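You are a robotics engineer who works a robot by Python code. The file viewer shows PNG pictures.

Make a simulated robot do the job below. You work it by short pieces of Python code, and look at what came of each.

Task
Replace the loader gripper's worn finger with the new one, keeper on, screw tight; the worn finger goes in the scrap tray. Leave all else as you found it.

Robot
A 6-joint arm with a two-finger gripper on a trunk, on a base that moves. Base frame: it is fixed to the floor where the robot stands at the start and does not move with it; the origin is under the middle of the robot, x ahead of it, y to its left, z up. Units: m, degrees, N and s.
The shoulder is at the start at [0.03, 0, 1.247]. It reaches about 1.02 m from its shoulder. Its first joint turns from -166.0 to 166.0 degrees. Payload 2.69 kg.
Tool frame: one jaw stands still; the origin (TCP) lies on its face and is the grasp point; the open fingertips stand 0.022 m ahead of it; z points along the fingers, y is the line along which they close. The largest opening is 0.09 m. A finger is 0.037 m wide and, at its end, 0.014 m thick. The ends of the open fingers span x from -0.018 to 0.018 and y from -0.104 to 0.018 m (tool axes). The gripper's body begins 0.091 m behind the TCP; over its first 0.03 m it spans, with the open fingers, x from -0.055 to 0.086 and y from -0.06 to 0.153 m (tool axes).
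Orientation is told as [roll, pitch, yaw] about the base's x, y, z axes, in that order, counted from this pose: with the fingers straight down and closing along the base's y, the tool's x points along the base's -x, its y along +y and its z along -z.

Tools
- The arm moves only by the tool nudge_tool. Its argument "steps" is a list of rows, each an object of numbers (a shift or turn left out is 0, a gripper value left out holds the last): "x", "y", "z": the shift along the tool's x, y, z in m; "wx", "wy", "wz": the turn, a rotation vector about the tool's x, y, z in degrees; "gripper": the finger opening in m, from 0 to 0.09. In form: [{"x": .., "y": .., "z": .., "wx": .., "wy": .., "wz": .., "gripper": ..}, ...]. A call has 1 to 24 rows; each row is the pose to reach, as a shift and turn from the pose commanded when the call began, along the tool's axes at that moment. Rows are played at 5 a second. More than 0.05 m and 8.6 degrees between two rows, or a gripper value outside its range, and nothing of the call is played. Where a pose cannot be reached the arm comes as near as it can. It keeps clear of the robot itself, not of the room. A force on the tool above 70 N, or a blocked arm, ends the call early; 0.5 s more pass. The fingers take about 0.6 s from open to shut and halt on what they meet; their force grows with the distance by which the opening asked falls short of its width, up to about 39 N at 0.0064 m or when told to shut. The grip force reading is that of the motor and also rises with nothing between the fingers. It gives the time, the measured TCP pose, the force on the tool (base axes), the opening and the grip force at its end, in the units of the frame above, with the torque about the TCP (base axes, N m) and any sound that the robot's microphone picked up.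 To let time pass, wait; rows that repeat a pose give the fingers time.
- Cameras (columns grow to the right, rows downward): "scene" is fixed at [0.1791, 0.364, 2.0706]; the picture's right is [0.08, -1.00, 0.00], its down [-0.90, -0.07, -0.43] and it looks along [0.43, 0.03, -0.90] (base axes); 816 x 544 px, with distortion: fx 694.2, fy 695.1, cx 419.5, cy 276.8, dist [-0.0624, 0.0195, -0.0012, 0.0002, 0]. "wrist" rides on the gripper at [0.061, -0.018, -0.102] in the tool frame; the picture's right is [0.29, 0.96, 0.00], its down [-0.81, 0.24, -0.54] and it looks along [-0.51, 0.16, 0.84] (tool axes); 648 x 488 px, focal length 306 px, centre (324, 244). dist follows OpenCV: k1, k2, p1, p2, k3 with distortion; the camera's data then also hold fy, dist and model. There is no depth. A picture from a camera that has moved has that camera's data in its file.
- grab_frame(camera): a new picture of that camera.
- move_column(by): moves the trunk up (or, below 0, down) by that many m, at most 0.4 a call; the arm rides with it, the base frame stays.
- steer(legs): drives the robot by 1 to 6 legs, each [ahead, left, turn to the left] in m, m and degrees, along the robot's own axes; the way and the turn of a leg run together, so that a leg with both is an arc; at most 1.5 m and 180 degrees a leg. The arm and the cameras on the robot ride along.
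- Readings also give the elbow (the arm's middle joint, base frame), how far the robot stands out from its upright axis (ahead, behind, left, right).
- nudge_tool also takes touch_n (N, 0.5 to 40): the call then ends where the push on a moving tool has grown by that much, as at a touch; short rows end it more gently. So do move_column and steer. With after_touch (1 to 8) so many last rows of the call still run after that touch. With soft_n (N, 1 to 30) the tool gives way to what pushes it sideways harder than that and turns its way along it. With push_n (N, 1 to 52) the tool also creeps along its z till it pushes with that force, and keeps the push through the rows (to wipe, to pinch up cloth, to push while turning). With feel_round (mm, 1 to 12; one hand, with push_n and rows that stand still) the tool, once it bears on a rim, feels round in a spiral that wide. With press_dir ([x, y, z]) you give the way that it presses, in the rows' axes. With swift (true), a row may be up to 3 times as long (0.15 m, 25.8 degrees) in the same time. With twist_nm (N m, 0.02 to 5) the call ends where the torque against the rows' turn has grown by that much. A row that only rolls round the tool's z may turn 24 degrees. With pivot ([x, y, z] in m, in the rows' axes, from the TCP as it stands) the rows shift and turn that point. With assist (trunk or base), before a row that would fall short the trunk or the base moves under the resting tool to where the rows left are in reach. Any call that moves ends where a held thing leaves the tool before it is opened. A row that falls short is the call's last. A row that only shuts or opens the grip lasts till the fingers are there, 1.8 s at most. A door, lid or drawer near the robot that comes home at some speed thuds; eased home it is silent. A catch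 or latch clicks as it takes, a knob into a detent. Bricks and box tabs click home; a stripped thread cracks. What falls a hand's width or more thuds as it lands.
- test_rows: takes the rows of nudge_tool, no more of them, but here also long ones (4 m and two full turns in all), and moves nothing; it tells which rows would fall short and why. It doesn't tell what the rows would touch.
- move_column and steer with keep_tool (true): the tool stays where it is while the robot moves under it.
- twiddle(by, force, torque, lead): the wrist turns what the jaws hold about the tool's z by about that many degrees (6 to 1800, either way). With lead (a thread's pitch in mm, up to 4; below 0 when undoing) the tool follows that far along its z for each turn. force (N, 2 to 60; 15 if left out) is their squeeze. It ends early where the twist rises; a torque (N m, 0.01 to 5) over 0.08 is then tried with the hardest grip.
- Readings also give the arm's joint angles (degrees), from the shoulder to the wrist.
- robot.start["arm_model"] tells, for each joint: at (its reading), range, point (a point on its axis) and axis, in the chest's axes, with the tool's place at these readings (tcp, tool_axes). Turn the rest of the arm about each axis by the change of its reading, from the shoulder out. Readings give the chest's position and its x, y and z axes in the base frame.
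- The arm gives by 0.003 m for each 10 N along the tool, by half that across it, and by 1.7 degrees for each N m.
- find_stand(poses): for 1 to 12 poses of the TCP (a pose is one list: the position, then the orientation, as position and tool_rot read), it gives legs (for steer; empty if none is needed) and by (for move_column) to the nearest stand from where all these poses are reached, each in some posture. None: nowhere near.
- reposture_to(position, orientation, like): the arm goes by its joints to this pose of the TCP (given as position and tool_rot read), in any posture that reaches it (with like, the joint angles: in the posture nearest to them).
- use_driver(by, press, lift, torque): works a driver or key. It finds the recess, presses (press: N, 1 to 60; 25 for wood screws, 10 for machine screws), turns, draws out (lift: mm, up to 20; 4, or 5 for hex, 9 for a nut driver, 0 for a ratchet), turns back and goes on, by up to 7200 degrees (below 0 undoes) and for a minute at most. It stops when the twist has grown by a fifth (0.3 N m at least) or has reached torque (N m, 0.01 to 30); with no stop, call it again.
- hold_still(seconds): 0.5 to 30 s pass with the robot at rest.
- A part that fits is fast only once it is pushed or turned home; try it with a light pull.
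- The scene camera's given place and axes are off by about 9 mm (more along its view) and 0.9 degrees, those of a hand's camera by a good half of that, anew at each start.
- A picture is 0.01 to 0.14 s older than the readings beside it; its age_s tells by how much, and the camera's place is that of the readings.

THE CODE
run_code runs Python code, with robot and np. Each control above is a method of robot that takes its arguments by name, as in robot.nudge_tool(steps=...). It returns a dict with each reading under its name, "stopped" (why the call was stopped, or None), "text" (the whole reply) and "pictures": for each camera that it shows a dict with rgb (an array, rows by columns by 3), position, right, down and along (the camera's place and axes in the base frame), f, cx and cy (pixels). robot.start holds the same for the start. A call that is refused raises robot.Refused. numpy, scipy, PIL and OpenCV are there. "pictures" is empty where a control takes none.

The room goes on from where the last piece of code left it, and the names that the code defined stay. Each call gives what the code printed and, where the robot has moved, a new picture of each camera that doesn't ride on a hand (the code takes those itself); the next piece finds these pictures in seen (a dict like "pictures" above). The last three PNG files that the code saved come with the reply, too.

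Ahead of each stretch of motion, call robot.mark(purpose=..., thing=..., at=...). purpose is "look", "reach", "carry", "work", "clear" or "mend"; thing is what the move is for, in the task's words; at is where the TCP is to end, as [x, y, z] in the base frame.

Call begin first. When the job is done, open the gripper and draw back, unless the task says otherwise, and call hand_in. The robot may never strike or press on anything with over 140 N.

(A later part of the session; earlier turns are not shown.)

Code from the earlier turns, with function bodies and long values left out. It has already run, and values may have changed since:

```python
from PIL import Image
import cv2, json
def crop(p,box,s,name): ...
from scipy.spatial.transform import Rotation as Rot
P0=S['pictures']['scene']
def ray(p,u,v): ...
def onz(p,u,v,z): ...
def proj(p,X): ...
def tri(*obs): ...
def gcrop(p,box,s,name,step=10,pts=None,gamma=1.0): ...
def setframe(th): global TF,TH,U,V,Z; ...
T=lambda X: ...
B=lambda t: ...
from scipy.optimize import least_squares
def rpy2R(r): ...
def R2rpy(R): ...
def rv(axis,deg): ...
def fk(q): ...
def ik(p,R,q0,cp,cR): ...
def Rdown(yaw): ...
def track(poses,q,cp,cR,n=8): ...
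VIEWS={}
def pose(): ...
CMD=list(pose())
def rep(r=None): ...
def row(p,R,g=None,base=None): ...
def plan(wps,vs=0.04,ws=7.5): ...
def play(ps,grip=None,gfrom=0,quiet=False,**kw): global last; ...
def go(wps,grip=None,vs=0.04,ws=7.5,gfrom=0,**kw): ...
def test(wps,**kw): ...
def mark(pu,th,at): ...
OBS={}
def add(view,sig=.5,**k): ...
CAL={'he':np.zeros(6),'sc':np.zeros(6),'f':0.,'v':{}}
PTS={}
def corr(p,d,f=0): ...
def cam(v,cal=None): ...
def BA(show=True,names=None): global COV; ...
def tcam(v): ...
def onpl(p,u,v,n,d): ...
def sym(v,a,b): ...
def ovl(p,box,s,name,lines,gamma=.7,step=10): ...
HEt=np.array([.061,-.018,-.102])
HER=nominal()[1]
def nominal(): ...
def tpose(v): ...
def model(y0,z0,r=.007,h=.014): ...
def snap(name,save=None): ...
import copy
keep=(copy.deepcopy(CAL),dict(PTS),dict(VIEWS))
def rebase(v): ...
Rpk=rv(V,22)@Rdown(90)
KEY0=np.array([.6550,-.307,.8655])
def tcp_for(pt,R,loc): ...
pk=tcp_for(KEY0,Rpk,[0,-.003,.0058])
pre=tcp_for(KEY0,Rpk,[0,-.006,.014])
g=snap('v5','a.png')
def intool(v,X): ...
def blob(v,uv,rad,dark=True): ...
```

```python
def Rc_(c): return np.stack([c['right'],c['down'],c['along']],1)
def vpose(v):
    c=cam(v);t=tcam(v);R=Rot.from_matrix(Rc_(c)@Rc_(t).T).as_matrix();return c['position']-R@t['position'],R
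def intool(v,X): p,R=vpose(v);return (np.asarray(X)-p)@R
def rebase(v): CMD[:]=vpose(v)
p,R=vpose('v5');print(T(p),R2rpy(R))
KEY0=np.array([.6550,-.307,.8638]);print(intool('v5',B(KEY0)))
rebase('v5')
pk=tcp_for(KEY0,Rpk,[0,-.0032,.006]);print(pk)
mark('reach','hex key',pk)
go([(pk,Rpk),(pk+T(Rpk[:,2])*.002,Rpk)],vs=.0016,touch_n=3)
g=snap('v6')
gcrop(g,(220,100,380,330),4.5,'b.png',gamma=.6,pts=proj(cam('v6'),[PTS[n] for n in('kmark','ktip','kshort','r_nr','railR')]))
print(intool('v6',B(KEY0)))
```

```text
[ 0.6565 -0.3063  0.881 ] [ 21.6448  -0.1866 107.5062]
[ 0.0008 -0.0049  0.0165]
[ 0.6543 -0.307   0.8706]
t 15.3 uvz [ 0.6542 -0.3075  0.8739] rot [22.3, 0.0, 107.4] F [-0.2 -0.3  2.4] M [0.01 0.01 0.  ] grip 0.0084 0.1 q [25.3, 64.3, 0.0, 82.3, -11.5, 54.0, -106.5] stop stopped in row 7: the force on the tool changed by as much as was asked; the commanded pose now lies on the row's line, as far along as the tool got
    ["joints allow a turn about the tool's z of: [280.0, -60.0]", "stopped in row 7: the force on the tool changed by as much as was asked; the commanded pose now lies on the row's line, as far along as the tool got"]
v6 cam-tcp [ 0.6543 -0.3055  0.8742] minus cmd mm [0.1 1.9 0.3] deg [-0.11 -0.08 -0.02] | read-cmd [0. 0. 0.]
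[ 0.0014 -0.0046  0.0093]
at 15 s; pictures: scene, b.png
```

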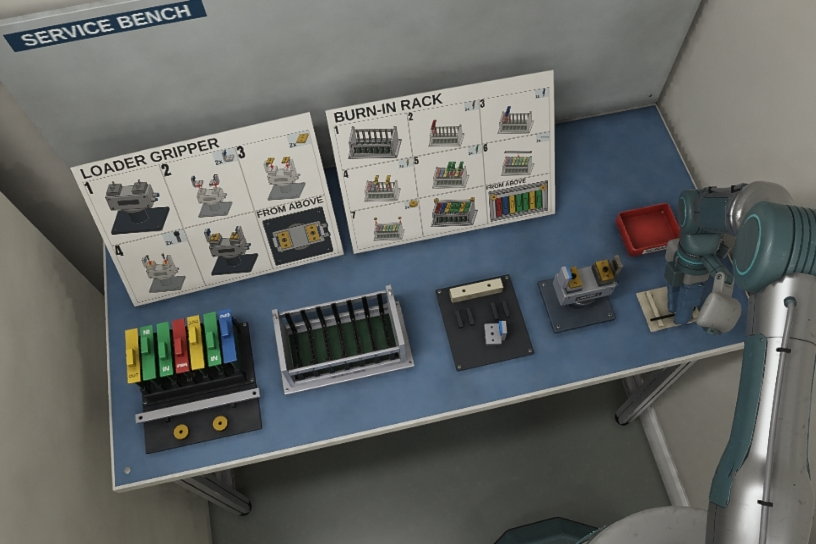

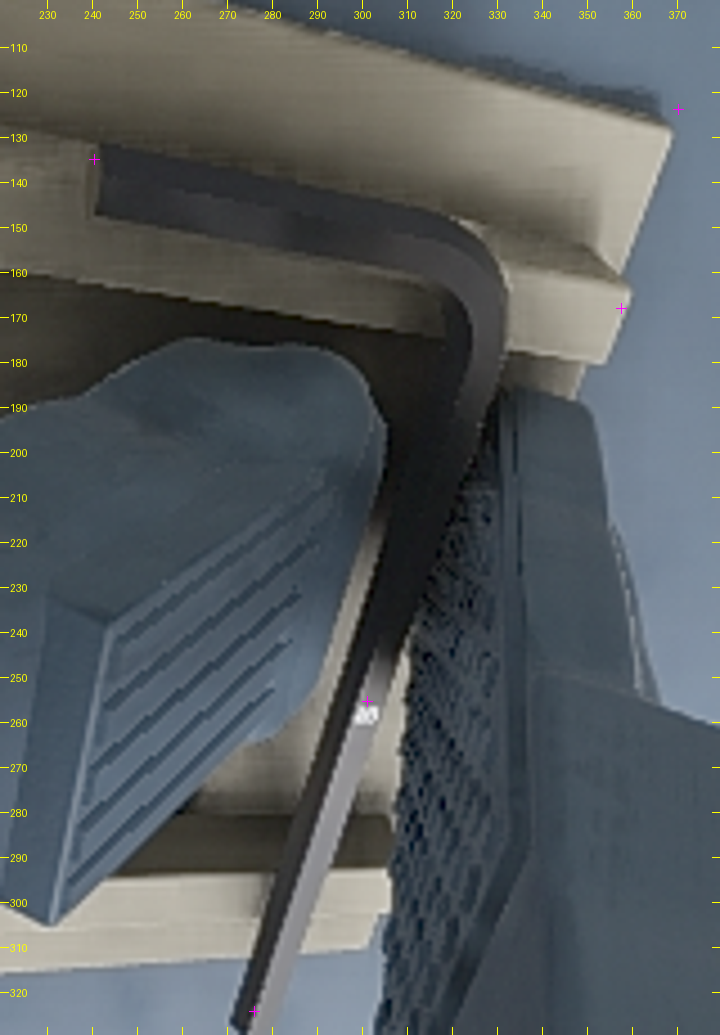

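```python
def track_pts(vn,vo,names,rad=7,sr=10):
    # find known points in a new view by warping their patch from an older view (horizontal plane)
    cn,co=cam(vn),cam(vo);A=VIEWS[vn]['rgb'].astype(np.float32).mean(2);O=VIEWS[vo]['rgb'].astype(np.float32).mean(2);out={}
    for n in names:
        if (vo,n) not in OBS: continue
        X=onz(co,*OBS[(vo,n)][0],PTS[n][2]);u0=proj(cn,X)[0]
        if not(3<u0[0]<645 and 3<u0[1]<485): continue
        Q=X+np.array([[1,1,0],[1,-1,0],[-1,-1,0],[-1,1,0]])*.004
        k=4
        H=cv2.getPerspectiveTransform(np.float32(proj(co,Q)),np.float32((proj(cn,Q)-u0+rad)*k))
        tp=cv2.warpPerspective(O,H,(2*rad*k+1,)*2,flags=cv2.INTER_CUBIC)
        M=np.float32([[k,0,(rad+sr-u0[0])*k],[0,k,(rad+sr-u0[1])*k]])
        im=cv2.warpAffine(A,M,(2*(rad+sr)*k+1,)*2,flags=cv2.INTER_CUBIC,borderMode=cv2.BORDER_REPLICATE)
        _,mx,_,loc=cv2.minMaxLoc(cv2.matchTemplate(im,tp,cv2.TM_CCOEFF_NORMED))
        d=np.array(loc)/k-sr;print(' ',n,(u0+d).round(1),d,round(mx,2))
        if mx>.85: out[n]=tuple(u0+d)
    return out
def locate(v,sp=.001,sr=.002):
    l=[n for (vv,n) in OBS if vv==v and n in PTS]
    def f(d):
        c=corr(VIEWS[v],CAL['he']+d,CAL['f'])
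        return np.r_[d/np.r_[[sp]*3,[sr]*3],((proj(c,[PTS[n] for n in l])-[OBS[(v,n)][0] for n in l])/np.array([OBS[(v,n)][1] for n in l])[:,None]).ravel()]
    s=least_squares(f,np.zeros(6),x_scale='jac',loss='soft_l1',f_scale=2.);CAL['v'][v]=s.x
    p,R=vpose(v);print('loc',v,(s.x*1e3).round(1),'rms',np.sqrt((s.fun[6:]**2).mean()).round(2),'tcp',T(p),R2rpy(R).round(2))
add('v6',**track_pts('v6','v5',['kmark','r_nr','r_nl','r_fr','g_nr','g_nl','kshort']))
locate('v6');print(intool('v6',B(KEY0)))
last=robot.hold_still(seconds=.5);rep()
```

```text
kmark [300.9 258.2] [-0.25  2.75] 0.99
  r_nr [369.4 128.4] [-0.75  4.25] 0.99
  r_nl [300.3 310.2] [-0.75  1.75] 0.89
  r_fr [128.6  63.9] [1.75 6.  ] 0.96
  g_nr [199.8 406. ] [0.  1.5] 0.98
  g_nl [186.6 478.8] [-0.25  1.  ] 0.92
  kshort [241.2 139.5] [0.25 5.  ] 0.93
loc v6 [ 0.1 -1.1 -0.9  1.   1.1 -1. ] rms 0.42 tcp [ 0.6546 -0.307   0.8742] [ 22.22   0.13 107.48]
[-0.0001 -0.0043  0.0095]
t 15.8 uvz [ 0.6542 -0.3075  0.8739] rot [22.3, 0.1, 107.3] F [-0.6 -1.3  1.2] M [0.02 0.05 0.01] grip 0.0084 0.1 q [25.3, 64.3, 0.0, 82.3, -11.6, 54.0, -106.5] stop None
    ['mean force: [-0.8, -1.13, 1.68]']
at 16 s; pictures: scene
```

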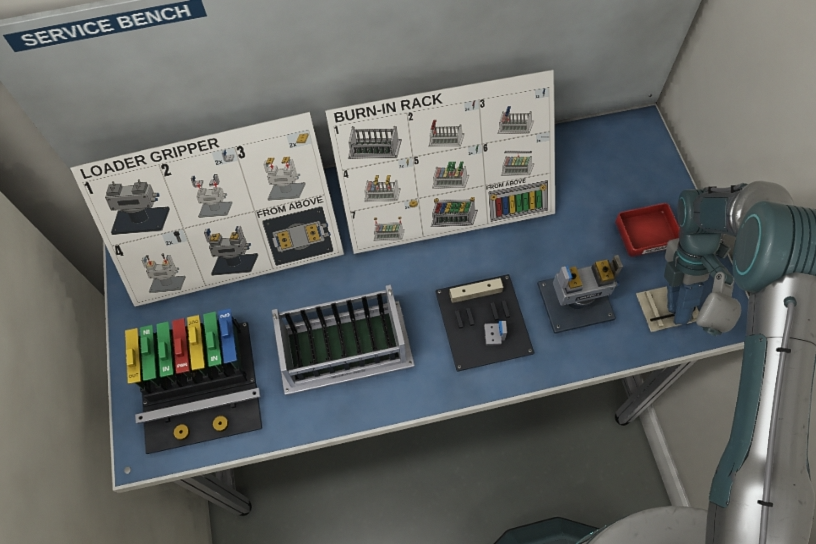

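```python
rebase('v6')
Rpk=rv(V,30)@Rdown(90)
pk=tcp_for(KEY0,Rpk,[0,-.0028,.0088]);print(pk)
ps=plan([(pk,Rpk)],ws=5)
play(ps+[ps[-1]]*3,grip=0.0,gfrom=len(ps))
g=snap('v7')
add('v7',**track_pts('v7','v6',['r_nr','r_nl','r_fr','g_nr','g_nl']))
locate('v7');print(intool('v7',B(KEY0)))
gcrop(g,(220,100,380,340),4.5,'b.png',gamma=.6,pts=proj(cam('v7'),[PTS[n] for n in('kmark','ktip','kshort','r_nr','railR')]))
```

```text
[ 0.657  -0.307   0.8728]
t 17.7 uvz [ 0.658  -0.3069  0.8747] rot [29.9, 0.0, 107.4] F [ 0.6 -0.1  5.9] M [-0.01 -0.01  0.02] grip 0.0002 33.1 q [24.1, 68.8, 0.0, 73.7, -12.8, 65.5, -105.7] stop None
    ['mean force: [1.38, 1.06, 5.34]', "joints allow a turn about the tool's z of: [270.0, -60.0]"]
v7 cam-tcp [ 0.658  -0.3064  0.8757] minus cmd mm [1.  0.6 2.9] deg [ 0.07 -0.04 -0.05] | read-cmd [1.  0.1 1.9]
  r_nr [367.3 126.3] [2.   2.75] 0.99
  r_nl [300.9 304.8] [2.5 1. ] 0.89
  r_fr [135.  69.] [5.75 2.5 ] 0.96
  g_nr [204.6 408.9] [1.5 1. ] 0.94
  g_nl [190.2 481.2] [1. 1.] 0.91
loc v7 [-1.1 -0.3 -0.5  2.5  0.4 -1.1] rms 0.96 tcp [ 0.6591 -0.3068  0.8752] [ 29.9    0.01 107.57]
[ 0.0002 -0.0021  0.0119]
at 18 s; pictures: scene, b.png
```

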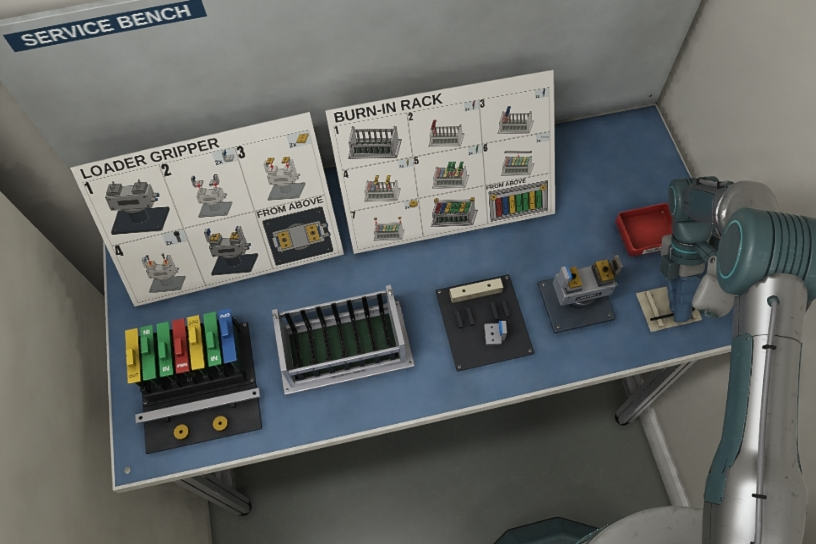

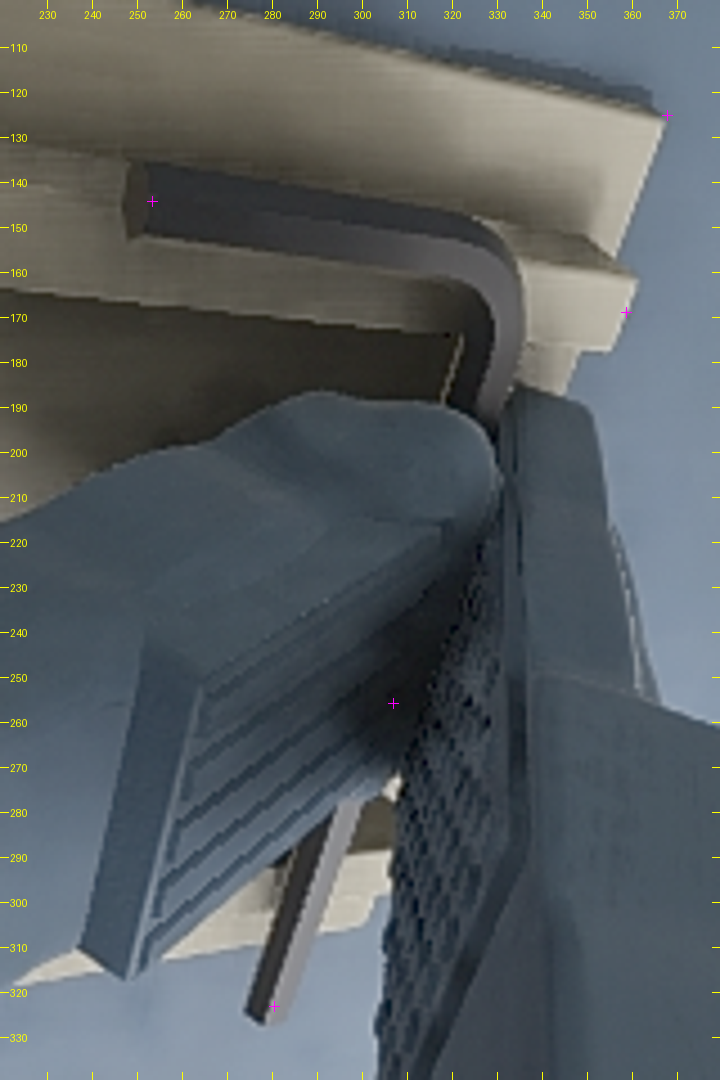

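```python
gcrop(VIEWS['v1'],(170,148,200,178),14,'a1.png',step=5)
gcrop(VIEWS['v2'],(192,300,222,330),14,'a2.png',step=5)
gcrop(VIEWS['v3'],(132,347,162,377),14,'a3.png',step=5)
gcrop(P0,(748,324,778,354),14,'a4.png',step=5)
gcrop(VIEWS['v0'],(242,288,272,318),14,'a5.png',step=5)
gcrop(VIEWS['v7'],(345,112,375,142),14,'a6.png',step=5)
def tile(names,out,cols=3):
    ims=[Image.open(n) for n in names];w_=max(i.width for i in ims);h=max(i.height for i in ims)
    o=Image.new('RGB',(w_*cols,h*((len(ims)+cols-1)//cols)))
    for i,m in enumerate(ims): o.paste(m,(i%cols*w_,i//cols*h))
    o.save(out)
tile(['a%d.png'%i for i in range(1,7)],'a.png')
print('key tip now',T(onz(cam('v7'),278,325,.8638)),'short',T(onz(cam('v7'),249.5,144,.8638)))
p,R=vpose('v7')
gcrop(seen['scene'],(640,270,720,340),12,'b.png',step=5,gamma=.7)
gcrop(VIEWS['v7'],(250,170,350,290),8,'c.png',step=5,gamma=.45)
```

```text
key tip now [ 0.6564 -0.2441  0.8638] short [ 0.6888 -0.337   0.8638]
at 18 s; pictures: a.png, b.png, c.png
```

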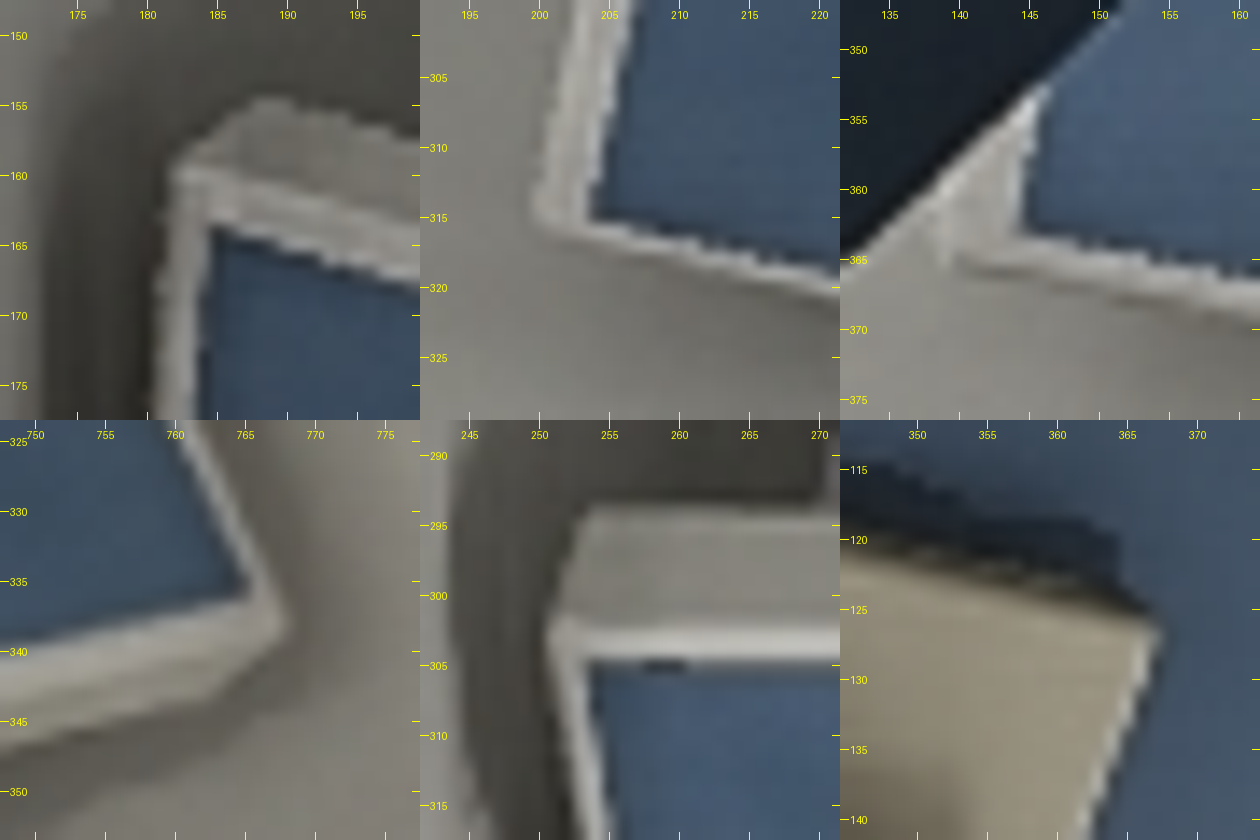

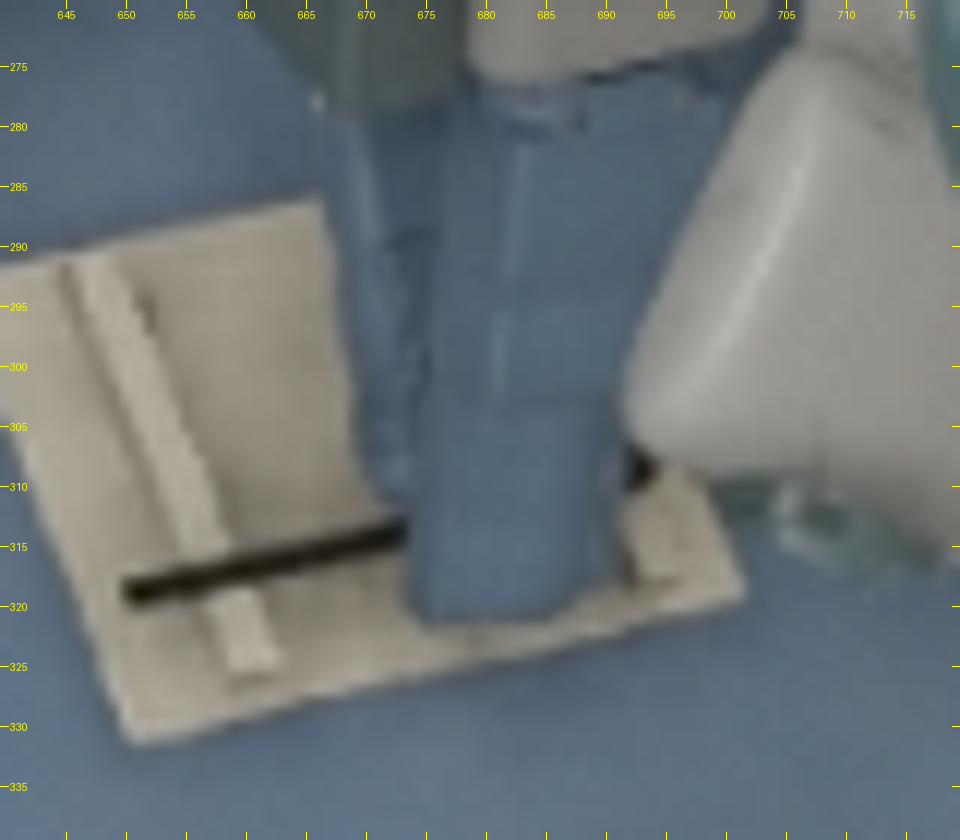

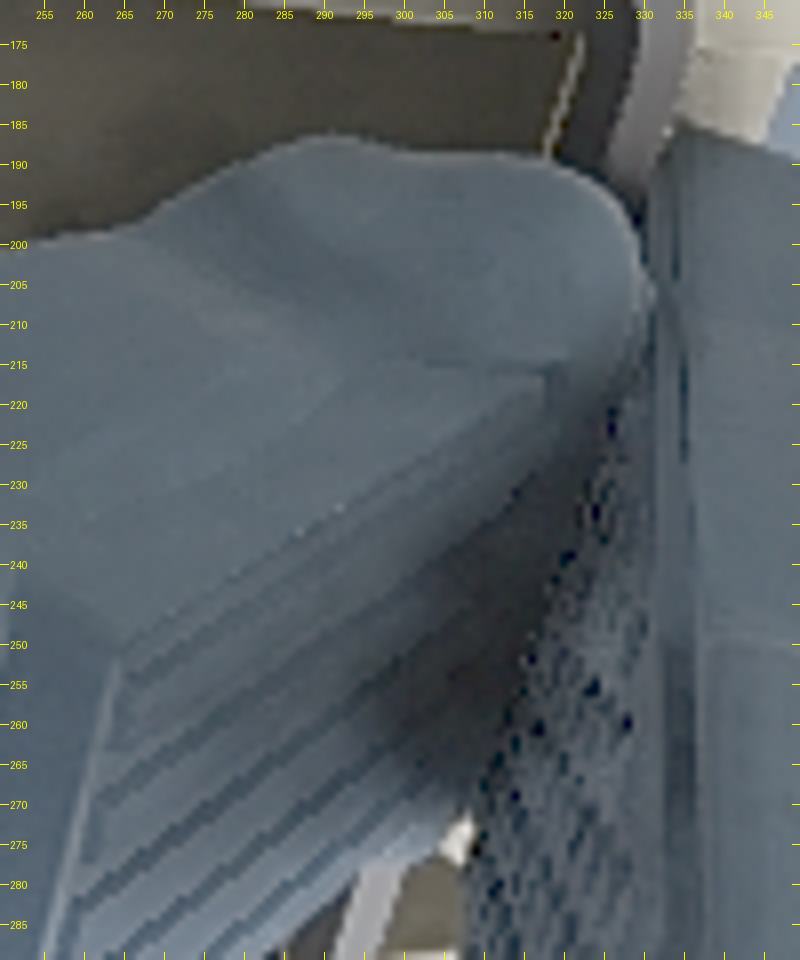

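```python
add('v1',tc=(184.3,163.5));add('v2',tc=(203.5,315));add('v3',tc=(144.3,363));add('sc',tc=(765.3,336));add('v0',tc=(253.3,304.7))
X,e=tri(*[(cam(v),*OBS[(v,'tc')][0]) for v in('v0','v1','v2','v3','sc')]);print('table corner',T(X),e)
for dz in(.002,.003,.004,.005): print(dz,proj(cam('v7'),PTS['r_nr']-[0,0,dz])-proj(cam('v7'),PTS['r_nr']))
rebase('v7');CMD[0]=CMD[0]-np.array([0,0,.0016])
Rpk=rv(V,24)@Rdown(90)
TIP=[0,0,.0246]
a0=tcp_for([.6445,-.307,.8545],Rpk,TIP);a1=tcp_for([.6435,-.307,.8528],Rpk,TIP);a2=tcp_for([.6335,-.307,.8528],Rpk,TIP)
mark('mend','hex key',a2)
ps=plan([(a0,Rpk)],ws=4);CM=list(CMD);CMD[:]=ps[-1];ps2=plan([(a1,Rpk),(a2,Rpk)],vs=.003);CMD[:]=CM
play(ps+[ps[-1]]+ps2,grip=0.007)
g=snap('v8')
add('v8',**track_pts('v8','v6',['r_nr','r_fr','g_nr','g_nl']))
locate('v8');p,R=vpose('v8');print('tip',T(p+R@TIP))
gcrop(g,(200,100,380,350),4,'b.png',gamma=.6,pts=proj(cam('v8'),[PTS[n] for n in('kmark','ktip','kshort','r_nr','railR')]))
```

```text
table corner [ 0.575  -0.456   0.8475] [array([0.1, 0.1]), array([-0.3, -0.2]), array([-0., -0.]), array([0. , 0.1]), array([-0.1,  0.1])]
0.002 [[-2.6841 -1.5982]]
0.003 [[-4.0057 -2.3852]]
0.004 [[-5.3139 -3.1641]]
0.005 [[-6.6089 -3.9353]]
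t 20.0 uvz [ 0.6418 -0.3088  0.8751] rot [24.0, 0.2, 107.5] F [ 0.5 -0.5  0.3] M [-0.02 -0.02 -0.03] grip 0.0081 0.1 q [25.5, 63.9, 0.0, 83.6, -12.5, 54.8, -106.2] stop None
    ["joints allow a turn about the tool's z of: [270.0, -60.0]"]
v8 cam-tcp [ 0.6417 -0.3067  0.8765] minus cmd mm [-1.8  0.3  1.2] deg [-0.09 -0.04  0.13] | read-cmd [-1.7 -1.8 -0.2]
  r_nr [339.1 119.7] [0.75 1.5 ] 0.98
  r_fr [69.2 48.8] [3.  3.5] 0.94
  g_nr [175.3 409.4] [1.   0.75] 0.94
  g_nl [166.7 483.6] [0.5  0.75] 0.92
loc v8 [-0.3 -0.5 -0.5  1.   0.   0.2] rms 0.14 tcp [ 0.6422 -0.3073  0.8764] [ 23.95   0.15 107.65]
tip [ 0.6322 -0.3074  0.8539]
at 20 s; pictures: scene, b.png
```

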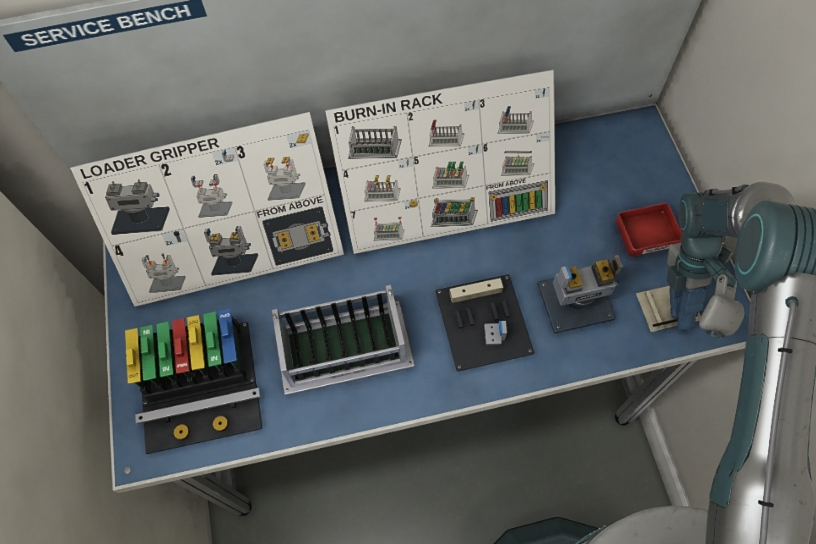

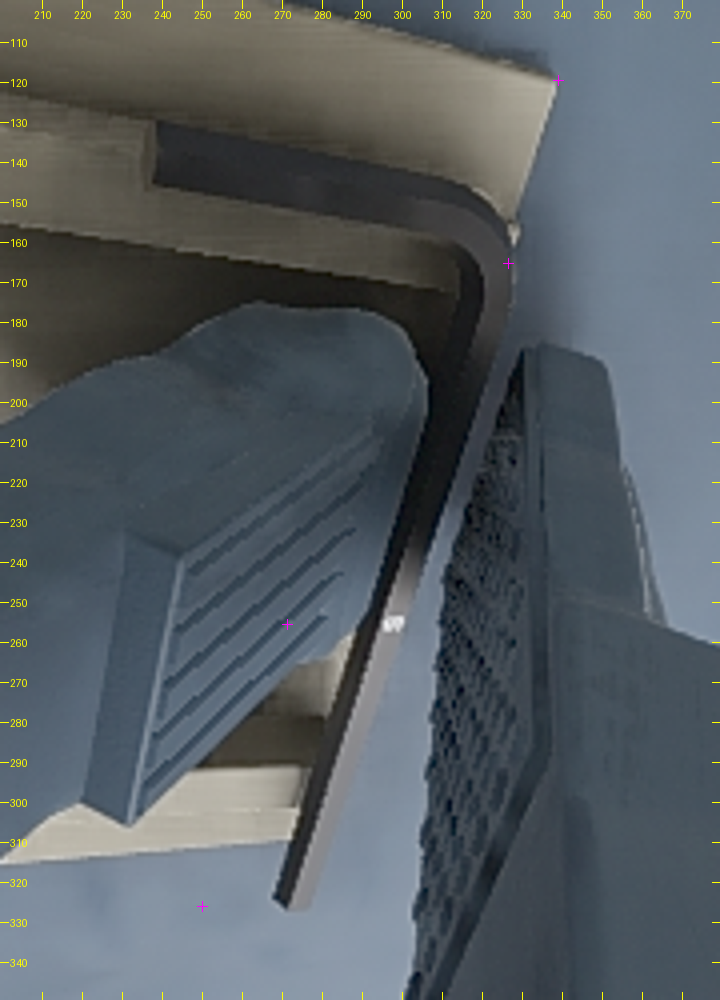

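```python
km=T(onz(cam('v8'),297.6,255.3,.8663));print(km,intool('v8',B([km[0],-.307,.8638])))
rebase('v8')
a3=tcp_for([km[0]-.0098,-.307,.8480],Rpk,TIP)
go([(a3,Rpk),(a3-[0,0,.003],Rpk)],vs=.0016,touch_n=7)
g=snap('v9')
add('v9',**track_pts('v9','v8',['r_nr','r_fr','g_nr']))
locate('v9');p,R=vpose('v9');print('tip',T(p+R@TIP),intool('v9',B([km[0],-.307,.8638])))
gcrop(g,(200,100,380,350),4,'b.png',gamma=.6,pts=proj(cam('v9'),[B(km),PTS['railR']]))
```

```text
[ 0.6433 -0.2922  0.8663] [-0.0003 -0.0061  0.011 ]
t 21.7 uvz [ 0.6437 -0.3081  0.8715] rot [23.8, 0.0, 107.6] F [-1.2 -1.1  3.1] M [-0.01 -0.04  0.  ] grip 0.0075 0.1 q [25.5, 64.5, 0.0, 82.9, -12.3, 54.8, -106.3] stop stopped in row 6: the force on the tool changed by as much as was asked; the commanded pose now lies on the row's line, as far along as the tool got
    ["joints allow a turn about the tool's z of: [270.0, -60.0]", "stopped in row 6: the force on the tool changed by as much as was asked; the commanded pose now lies on the row's line, as far along as the tool got"]
v9 cam-tcp [ 0.6453 -0.3069  0.8726] minus cmd mm [1.6 1.2 1.1] deg [-0.03  0.03 -0.07] | read-cmd [0. 0. 0.]
  r_nr [348.6 124. ] [-1.75  0.75] 0.98
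  r_fr [78.3 52.6] [-3.25 -1.  ] 0.97
  g_nr [179.6 414.6] [-2.5   1.25] 0.96
loc v9 [ 0.5  0.   0.3  2.1  1.8 -1.6] rms 0.53 tcp [ 0.6445 -0.3071  0.8725] [ 23.83   0.09 107.7 ]
tip [ 0.6346 -0.3072  0.85  ] [-0.0001 -0.0024  0.0085]
at 22 s; pictures: scene, b.png
```

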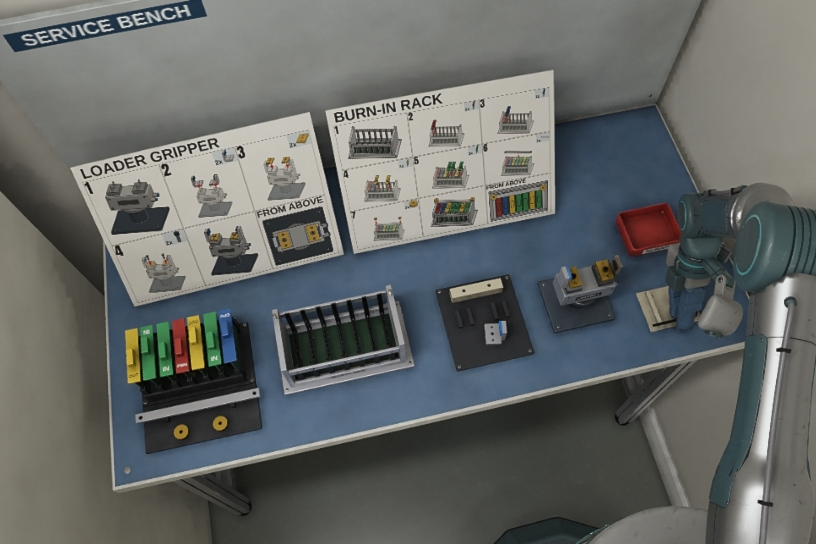

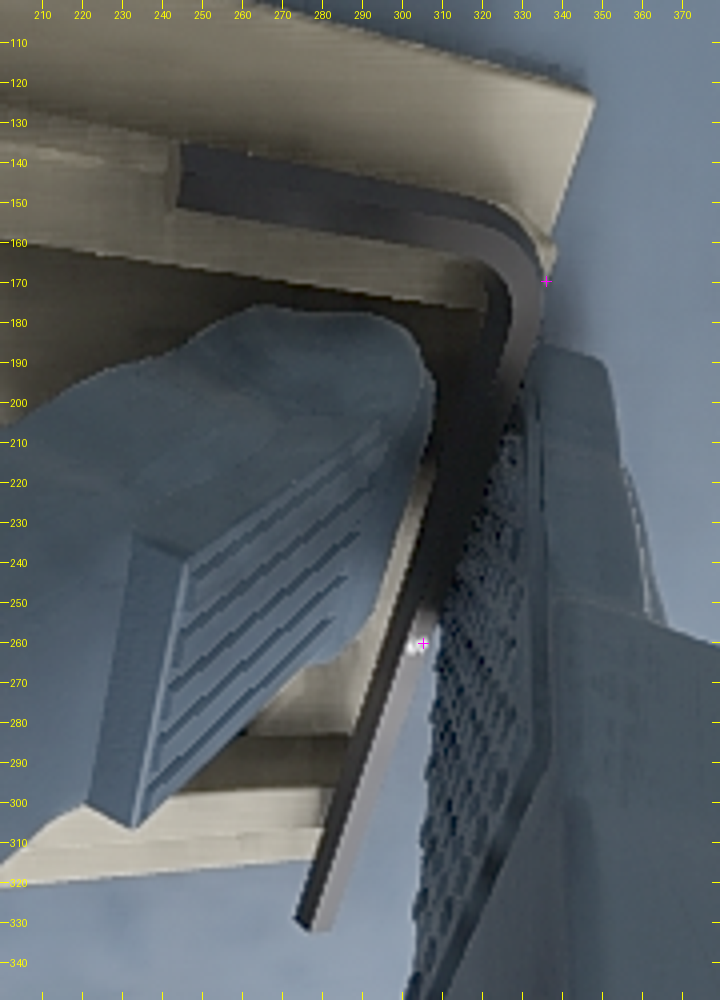

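```python
rebase('v9');CMD[0]=CMD[0]-np.array([0,0,.0009])
Rpk=rv(V,20)@Rdown(90)
a4=tcp_for([.6342,-.307,.8455],Rpk,TIP)
mark('reach','hex key',a4)
ps=plan([(a4,Rpk)],ws=3)
play(ps+[ps[-1]]*4,grip=0.0,gfrom=len(ps)+1)
g=snap('v10')
add('v10',**track_pts('v10','v8',['r_nr','r_fr','g_nr']))
locate('v10');p,R=vpose('v10');print('tip',T(p+R@TIP),intool('v10',B([km[0],-.307,.8638])))
gcrop(g,(200,100,380,350),4,'b.png',gamma=.6,pts=proj(cam('v10'),[B(km),PTS['railR']]))
```

```text
t 23.5 uvz [ 0.6442 -0.3097  0.873 ] rot [20.0, -0.1, 107.1] F [ 0.7  1.5 13.4] M [-0.04  0.01 -0.01] grip 0.0037 36.2 q [26.3, 62.6, 0.0, 86.2, -11.1, 49.9, -107.1] stop None
    ['mean force: [0.24, 1.67, 10.25]', "joints allow a turn about the tool's z of: [280.0, -60.0]"]
v10 cam-tcp [ 0.6436 -0.3079  0.8741] minus cmd mm [ 1.  -0.9  5.5] deg [ 0.02  0.07 -0.43] | read-cmd [ 1.6 -2.7  4.4]
  r_nr [348.  124.5] [0.75 0.  ] 0.98
  r_fr [85.2 55.3] [ 1.   -0.75] 0.96
  g_nr [182.2 407.3] [0. 0.] 0.97
loc v10 [-0.3  0.1  0.   0.6  0.4 -0.9] rms 0.24 tcp [ 0.6438 -0.3077  0.874 ] [ 20.06  -0.01 107.13]
tip [ 0.6353 -0.3077  0.8509] [-0.0007 -0.0031  0.0098]
at 24 s; pictures: scene, b.png
```

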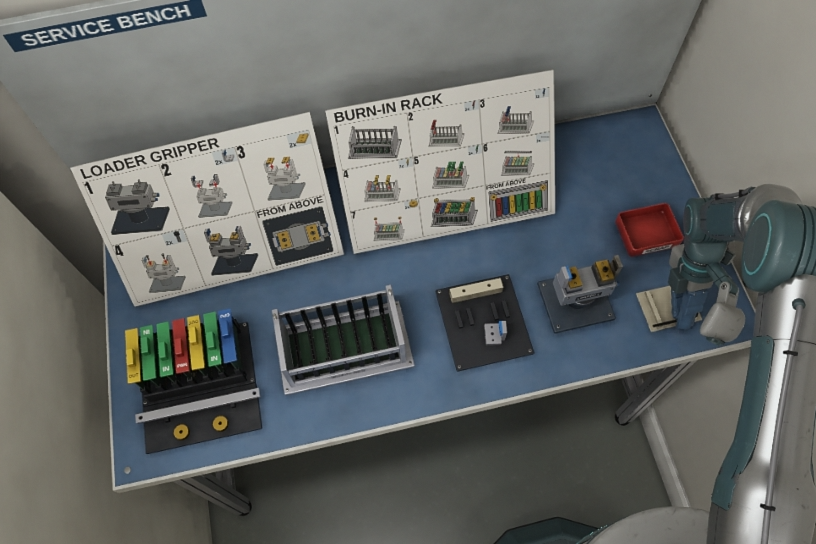

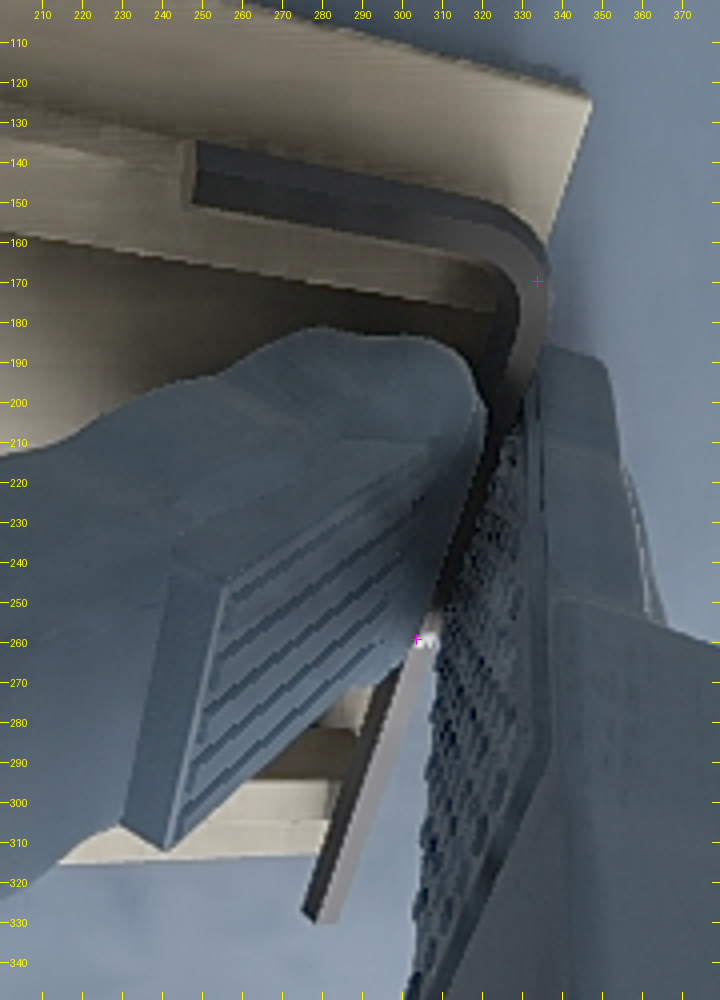

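```python
c0=T(CMD[0])
mark('carry','hex key',[.79,.085,.94])
go([(c0+[.0008,0,.0065],Rpk),(c0+[.010,0,.014],Rpk)],vs=.003)
g=snap('v11')
add('v11',**track_pts('v11','v8',['r_nr','r_fr','g_nr','g_nl']))
locate('v11')
gcrop(g,(200,100,380,350),4,'b.png',gamma=.6)
```

```text
t 24.6 uvz [ 0.6435 -0.3075  0.8777] rot [20.1, -0.2, 107.1] F [-0.   0.2 -0.5] M [-0.03 -0.   -0.03] grip 0.0 29.8 q [26.2, 62.0, 0.0, 86.7, -11.0, 50.0, -107.1] stop stopped in row 4: the held thing left the tool; the commanded pose is now the measured one
    ["joints allow a turn about the tool's z of: [280.0, -60.0]", 'stopped in row 4: the held thing left the tool; the commanded pose is now the measured one']
v11 cam-tcp [ 0.644  -0.306   0.8782] minus cmd mm [0.5 1.5 0.5] deg [-0.05  0.16 -0.03] | read-cmd [0. 0. 0.]
  r_nr [345.1 119. ] [-0.75  2.25] 0.99
  r_fr [87.8 49.7] [-0.75  3.  ] 0.97
  g_nr [182.5 399.9] [-0.75  1.5 ] 0.95
  g_nl [184.6 479.3] [10.    7.25] 0.6
loc v11 [ 0.2 -0.7 -0.1  0.9  0.5 -0.2] rms 0.13 tcp [ 0.6438 -0.3068  0.8779] [ 20.26  -0.11 107.11]
at 25 s; pictures: scene, b.png
```

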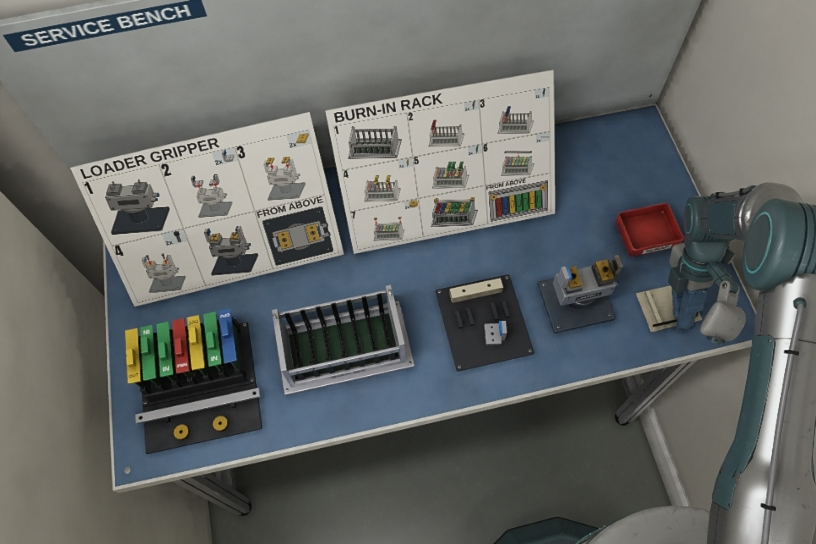

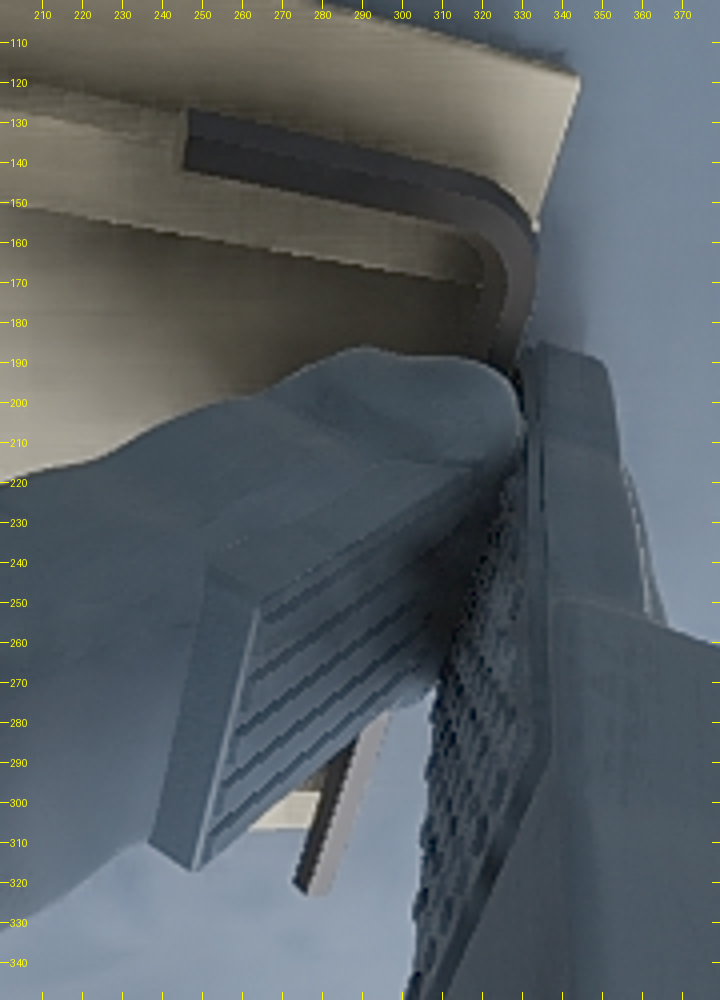

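```python
print('key',T(onz(cam('v11'),277,321.3,.8638)),T(onz(cam('v11'),245,134.3,.8638)))
rebase('v11')
Rpk=rv(V,17)@Rdown(90)
b0=tcp_for([.6335,-.307,.8545],Rpk,TIP);b1=tcp_for([.6328,-.307,.8470],Rpk,TIP)
mark('mend','hex key',b1)
ps=[tuple(CMD),(B(b0),Rpk),(B((b0+b1)/2),Rpk),(B(b0*.2+b1*.8),Rpk),(B(b1),Rpk),(B(b1),Rpk),(B(b1),Rpk)]
play(ps,grip=0.0095)
def keycheck(v):
    g=snap(v)
    add(v,**track_pts(v,'v8',['r_nr','r_fr','g_nr']))
    locate(v);p,R=vpose(v);print('tip',T(p+R@TIP),intool(v,B([.642,-.307,.8638])))
    gcrop(g,(200,100,380,350),4,'b.png',gamma=.6,pts=proj(cam(v),[B([.642,-.292,.8663]),PTS['railR']]))
keycheck('v12')
```

```text
key [ 0.6435 -0.2439  0.8638] [ 0.6751 -0.3375  0.8638]
t 26.6 uvz [ 0.6388 -0.3071  0.8706] rot [17.1, 0.0, 107.5] F [-0.4 -1.2  2.3] M [-0.02  0.05  0.02] grip 0.0098 0.0 q [26.7, 60.9, 0.0, 90.1, -10.8, 44.7, -107.9] stop None
    ['mean force: [-0.04, -0.98, 1.46]', "joints allow a turn about the tool's z of: [280.0, -60.0]"]
v12 cam-tcp [ 0.639  -0.3055  0.8732] minus cmd mm [-1.   1.5  2.7] deg [0.1  0.1  0.11] | read-cmd [-1.2 -0.1  0.1]
  r_nr [343.4 121.3] [-0.25  4.  ] 0.94
  r_fr [72. 43.] [-0.25  5.25] 0.94
  g_nr [172.4 407.1] [-0.5   3.75] 0.95
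loc v12 [-0.  -1.3  0.2  2.5  0.5  0.4] rms 0.42 tcp [ 0.6391 -0.3067  0.8722] [ 17.09   0.04 107.66]
tip [ 0.6318 -0.3067  0.8487] [ 0.0004 -0.0053  0.0072]
at 27 s; pictures: scene, b.png
```

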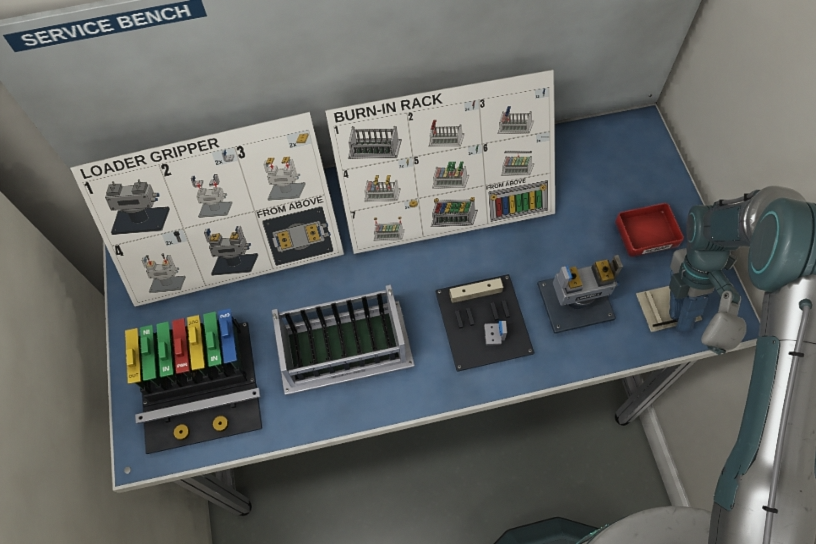

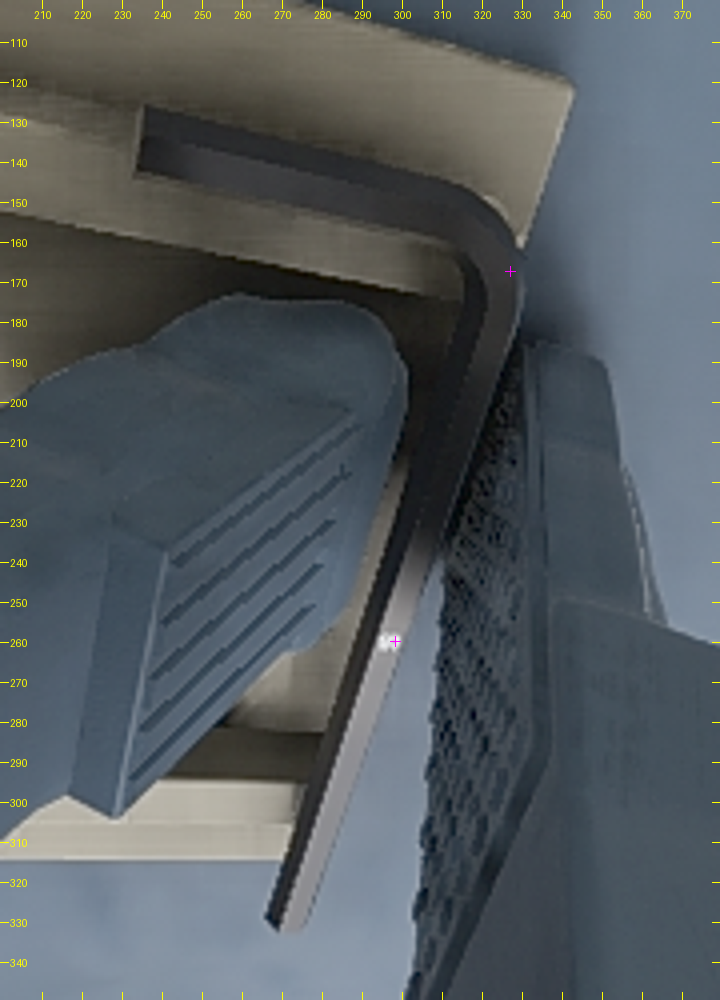

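```python
Rpk=rv(V,23)@Rdown(90)
b2=tcp_for([.6334,-.307,.8455],Rpk,TIP)
ps=plan([(b2,Rpk)],ws=3)
play(ps+[ps[-1]]*2,grip=0.0066)
keycheck('v13')
```

```text
t 27.9 uvz [ 0.6431 -0.3067  0.8703] rot [23.0, 0.1, 107.2] F [-1.1 -0.5  6.4] M [ 0.06 -0.03  0.02] grip 0.0057 0.1 q [25.6, 64.2, 0.0, 83.8, -12.1, 53.4, -106.2] stop None
    ['mean force: [-1.35, 0.2, 6.99]', "joints allow a turn about the tool's z of: [270.0, -60.0]"]
v13 cam-tcp [ 0.6445 -0.3065  0.8717] minus cmd mm [1.5 0.5 3.5] deg [-0.22 -0.06 -0.18] | read-cmd [0.1 0.3 2.2]
  r_nr [349.1 123.6] [-1.25  0.75] 0.99
  r_fr [74.7 51.2] [-3.75 -1.25] 0.95
  g_nr [179.6 416.2] [-2.25  1.5 ] 0.95
loc v13 [ 0.4 -0.2  0.6  1.5  1.4 -1.5] rms 0.53 tcp [ 0.6437 -0.3067  0.8712] [ 22.94   0.26 107.46]
tip [ 0.6341 -0.3067  0.8486] [ 0.0003 -0.0013  0.0075]
at 28 s; pictures: scene, b.png
```

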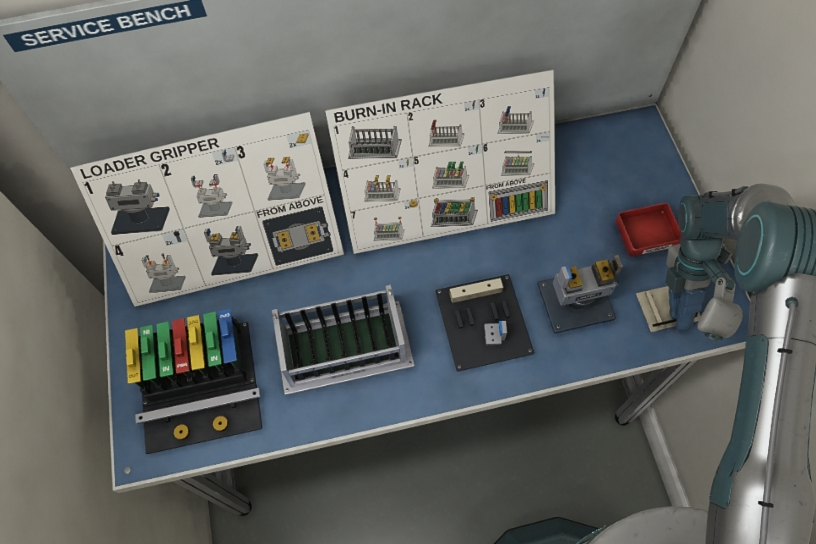

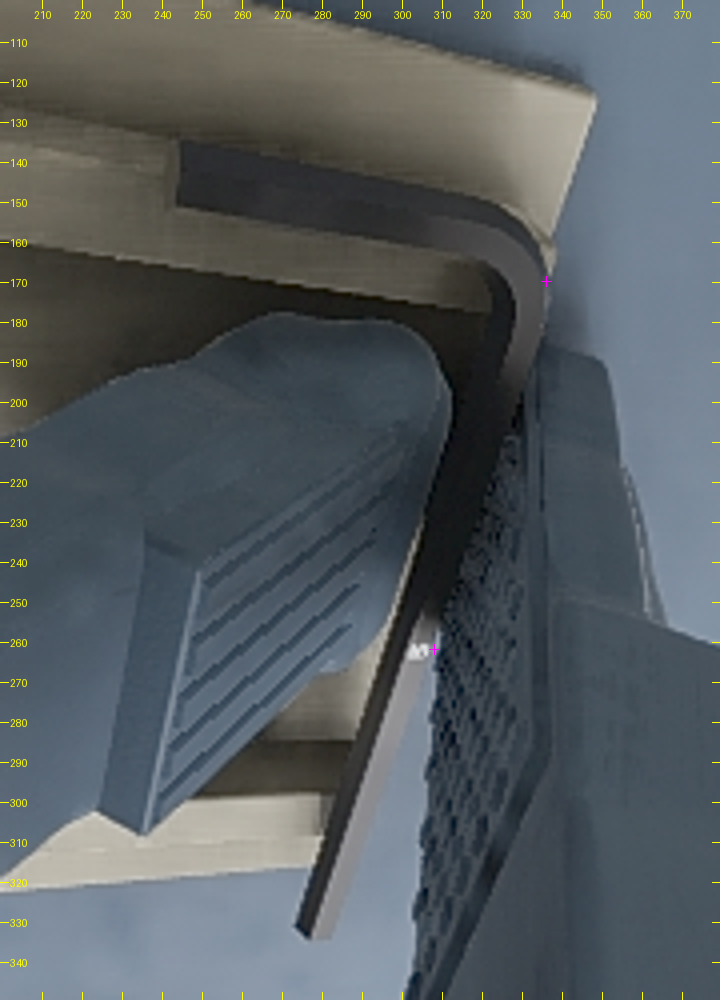

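```python
mark('reach','hex key',b2)
play([tuple(CMD)]*3,grip=0.002)
keycheck('v14')
```

```text
t 29.1 uvz [ 0.6437 -0.3082  0.8727] rot [23.1, 0.1, 107.2] F [-0.7  2.2 13.6] M [-0.06 -0.   -0.03] grip 0.0042 36.2 q [25.6, 64.2, 0.0, 83.3, -12.0, 54.0, -106.3] stop None
    ['mean force: [-1.21, 1.12, 10.93]', "joints allow a turn about the tool's z of: [270.0, -60.0]"]
v14 cam-tcp [ 0.6451 -0.3067  0.8731] minus cmd mm [2.1 0.3 5. ] deg [-0.14  0.05 -0.17] | read-cmd [ 0.7 -1.2  4.6]
  r_nr [348.4 123.3] [-1.5  1. ] 0.98
  r_fr [82.1 52.9] [-0.25  0.  ] 0.96
  g_nr [182.1 411.6] [-0.75 -0.25] 0.97
loc v14 [ 0.4  0.2 -0.4  1.   0.8 -0.9] rms 0.76 tcp [ 0.6449 -0.307   0.8736] [ 23.04   0.17 107.42]
tip [ 0.6352 -0.3071  0.851 ] [-0.     -0.0012  0.0102]
at 29 s; pictures: scene, b.png
```

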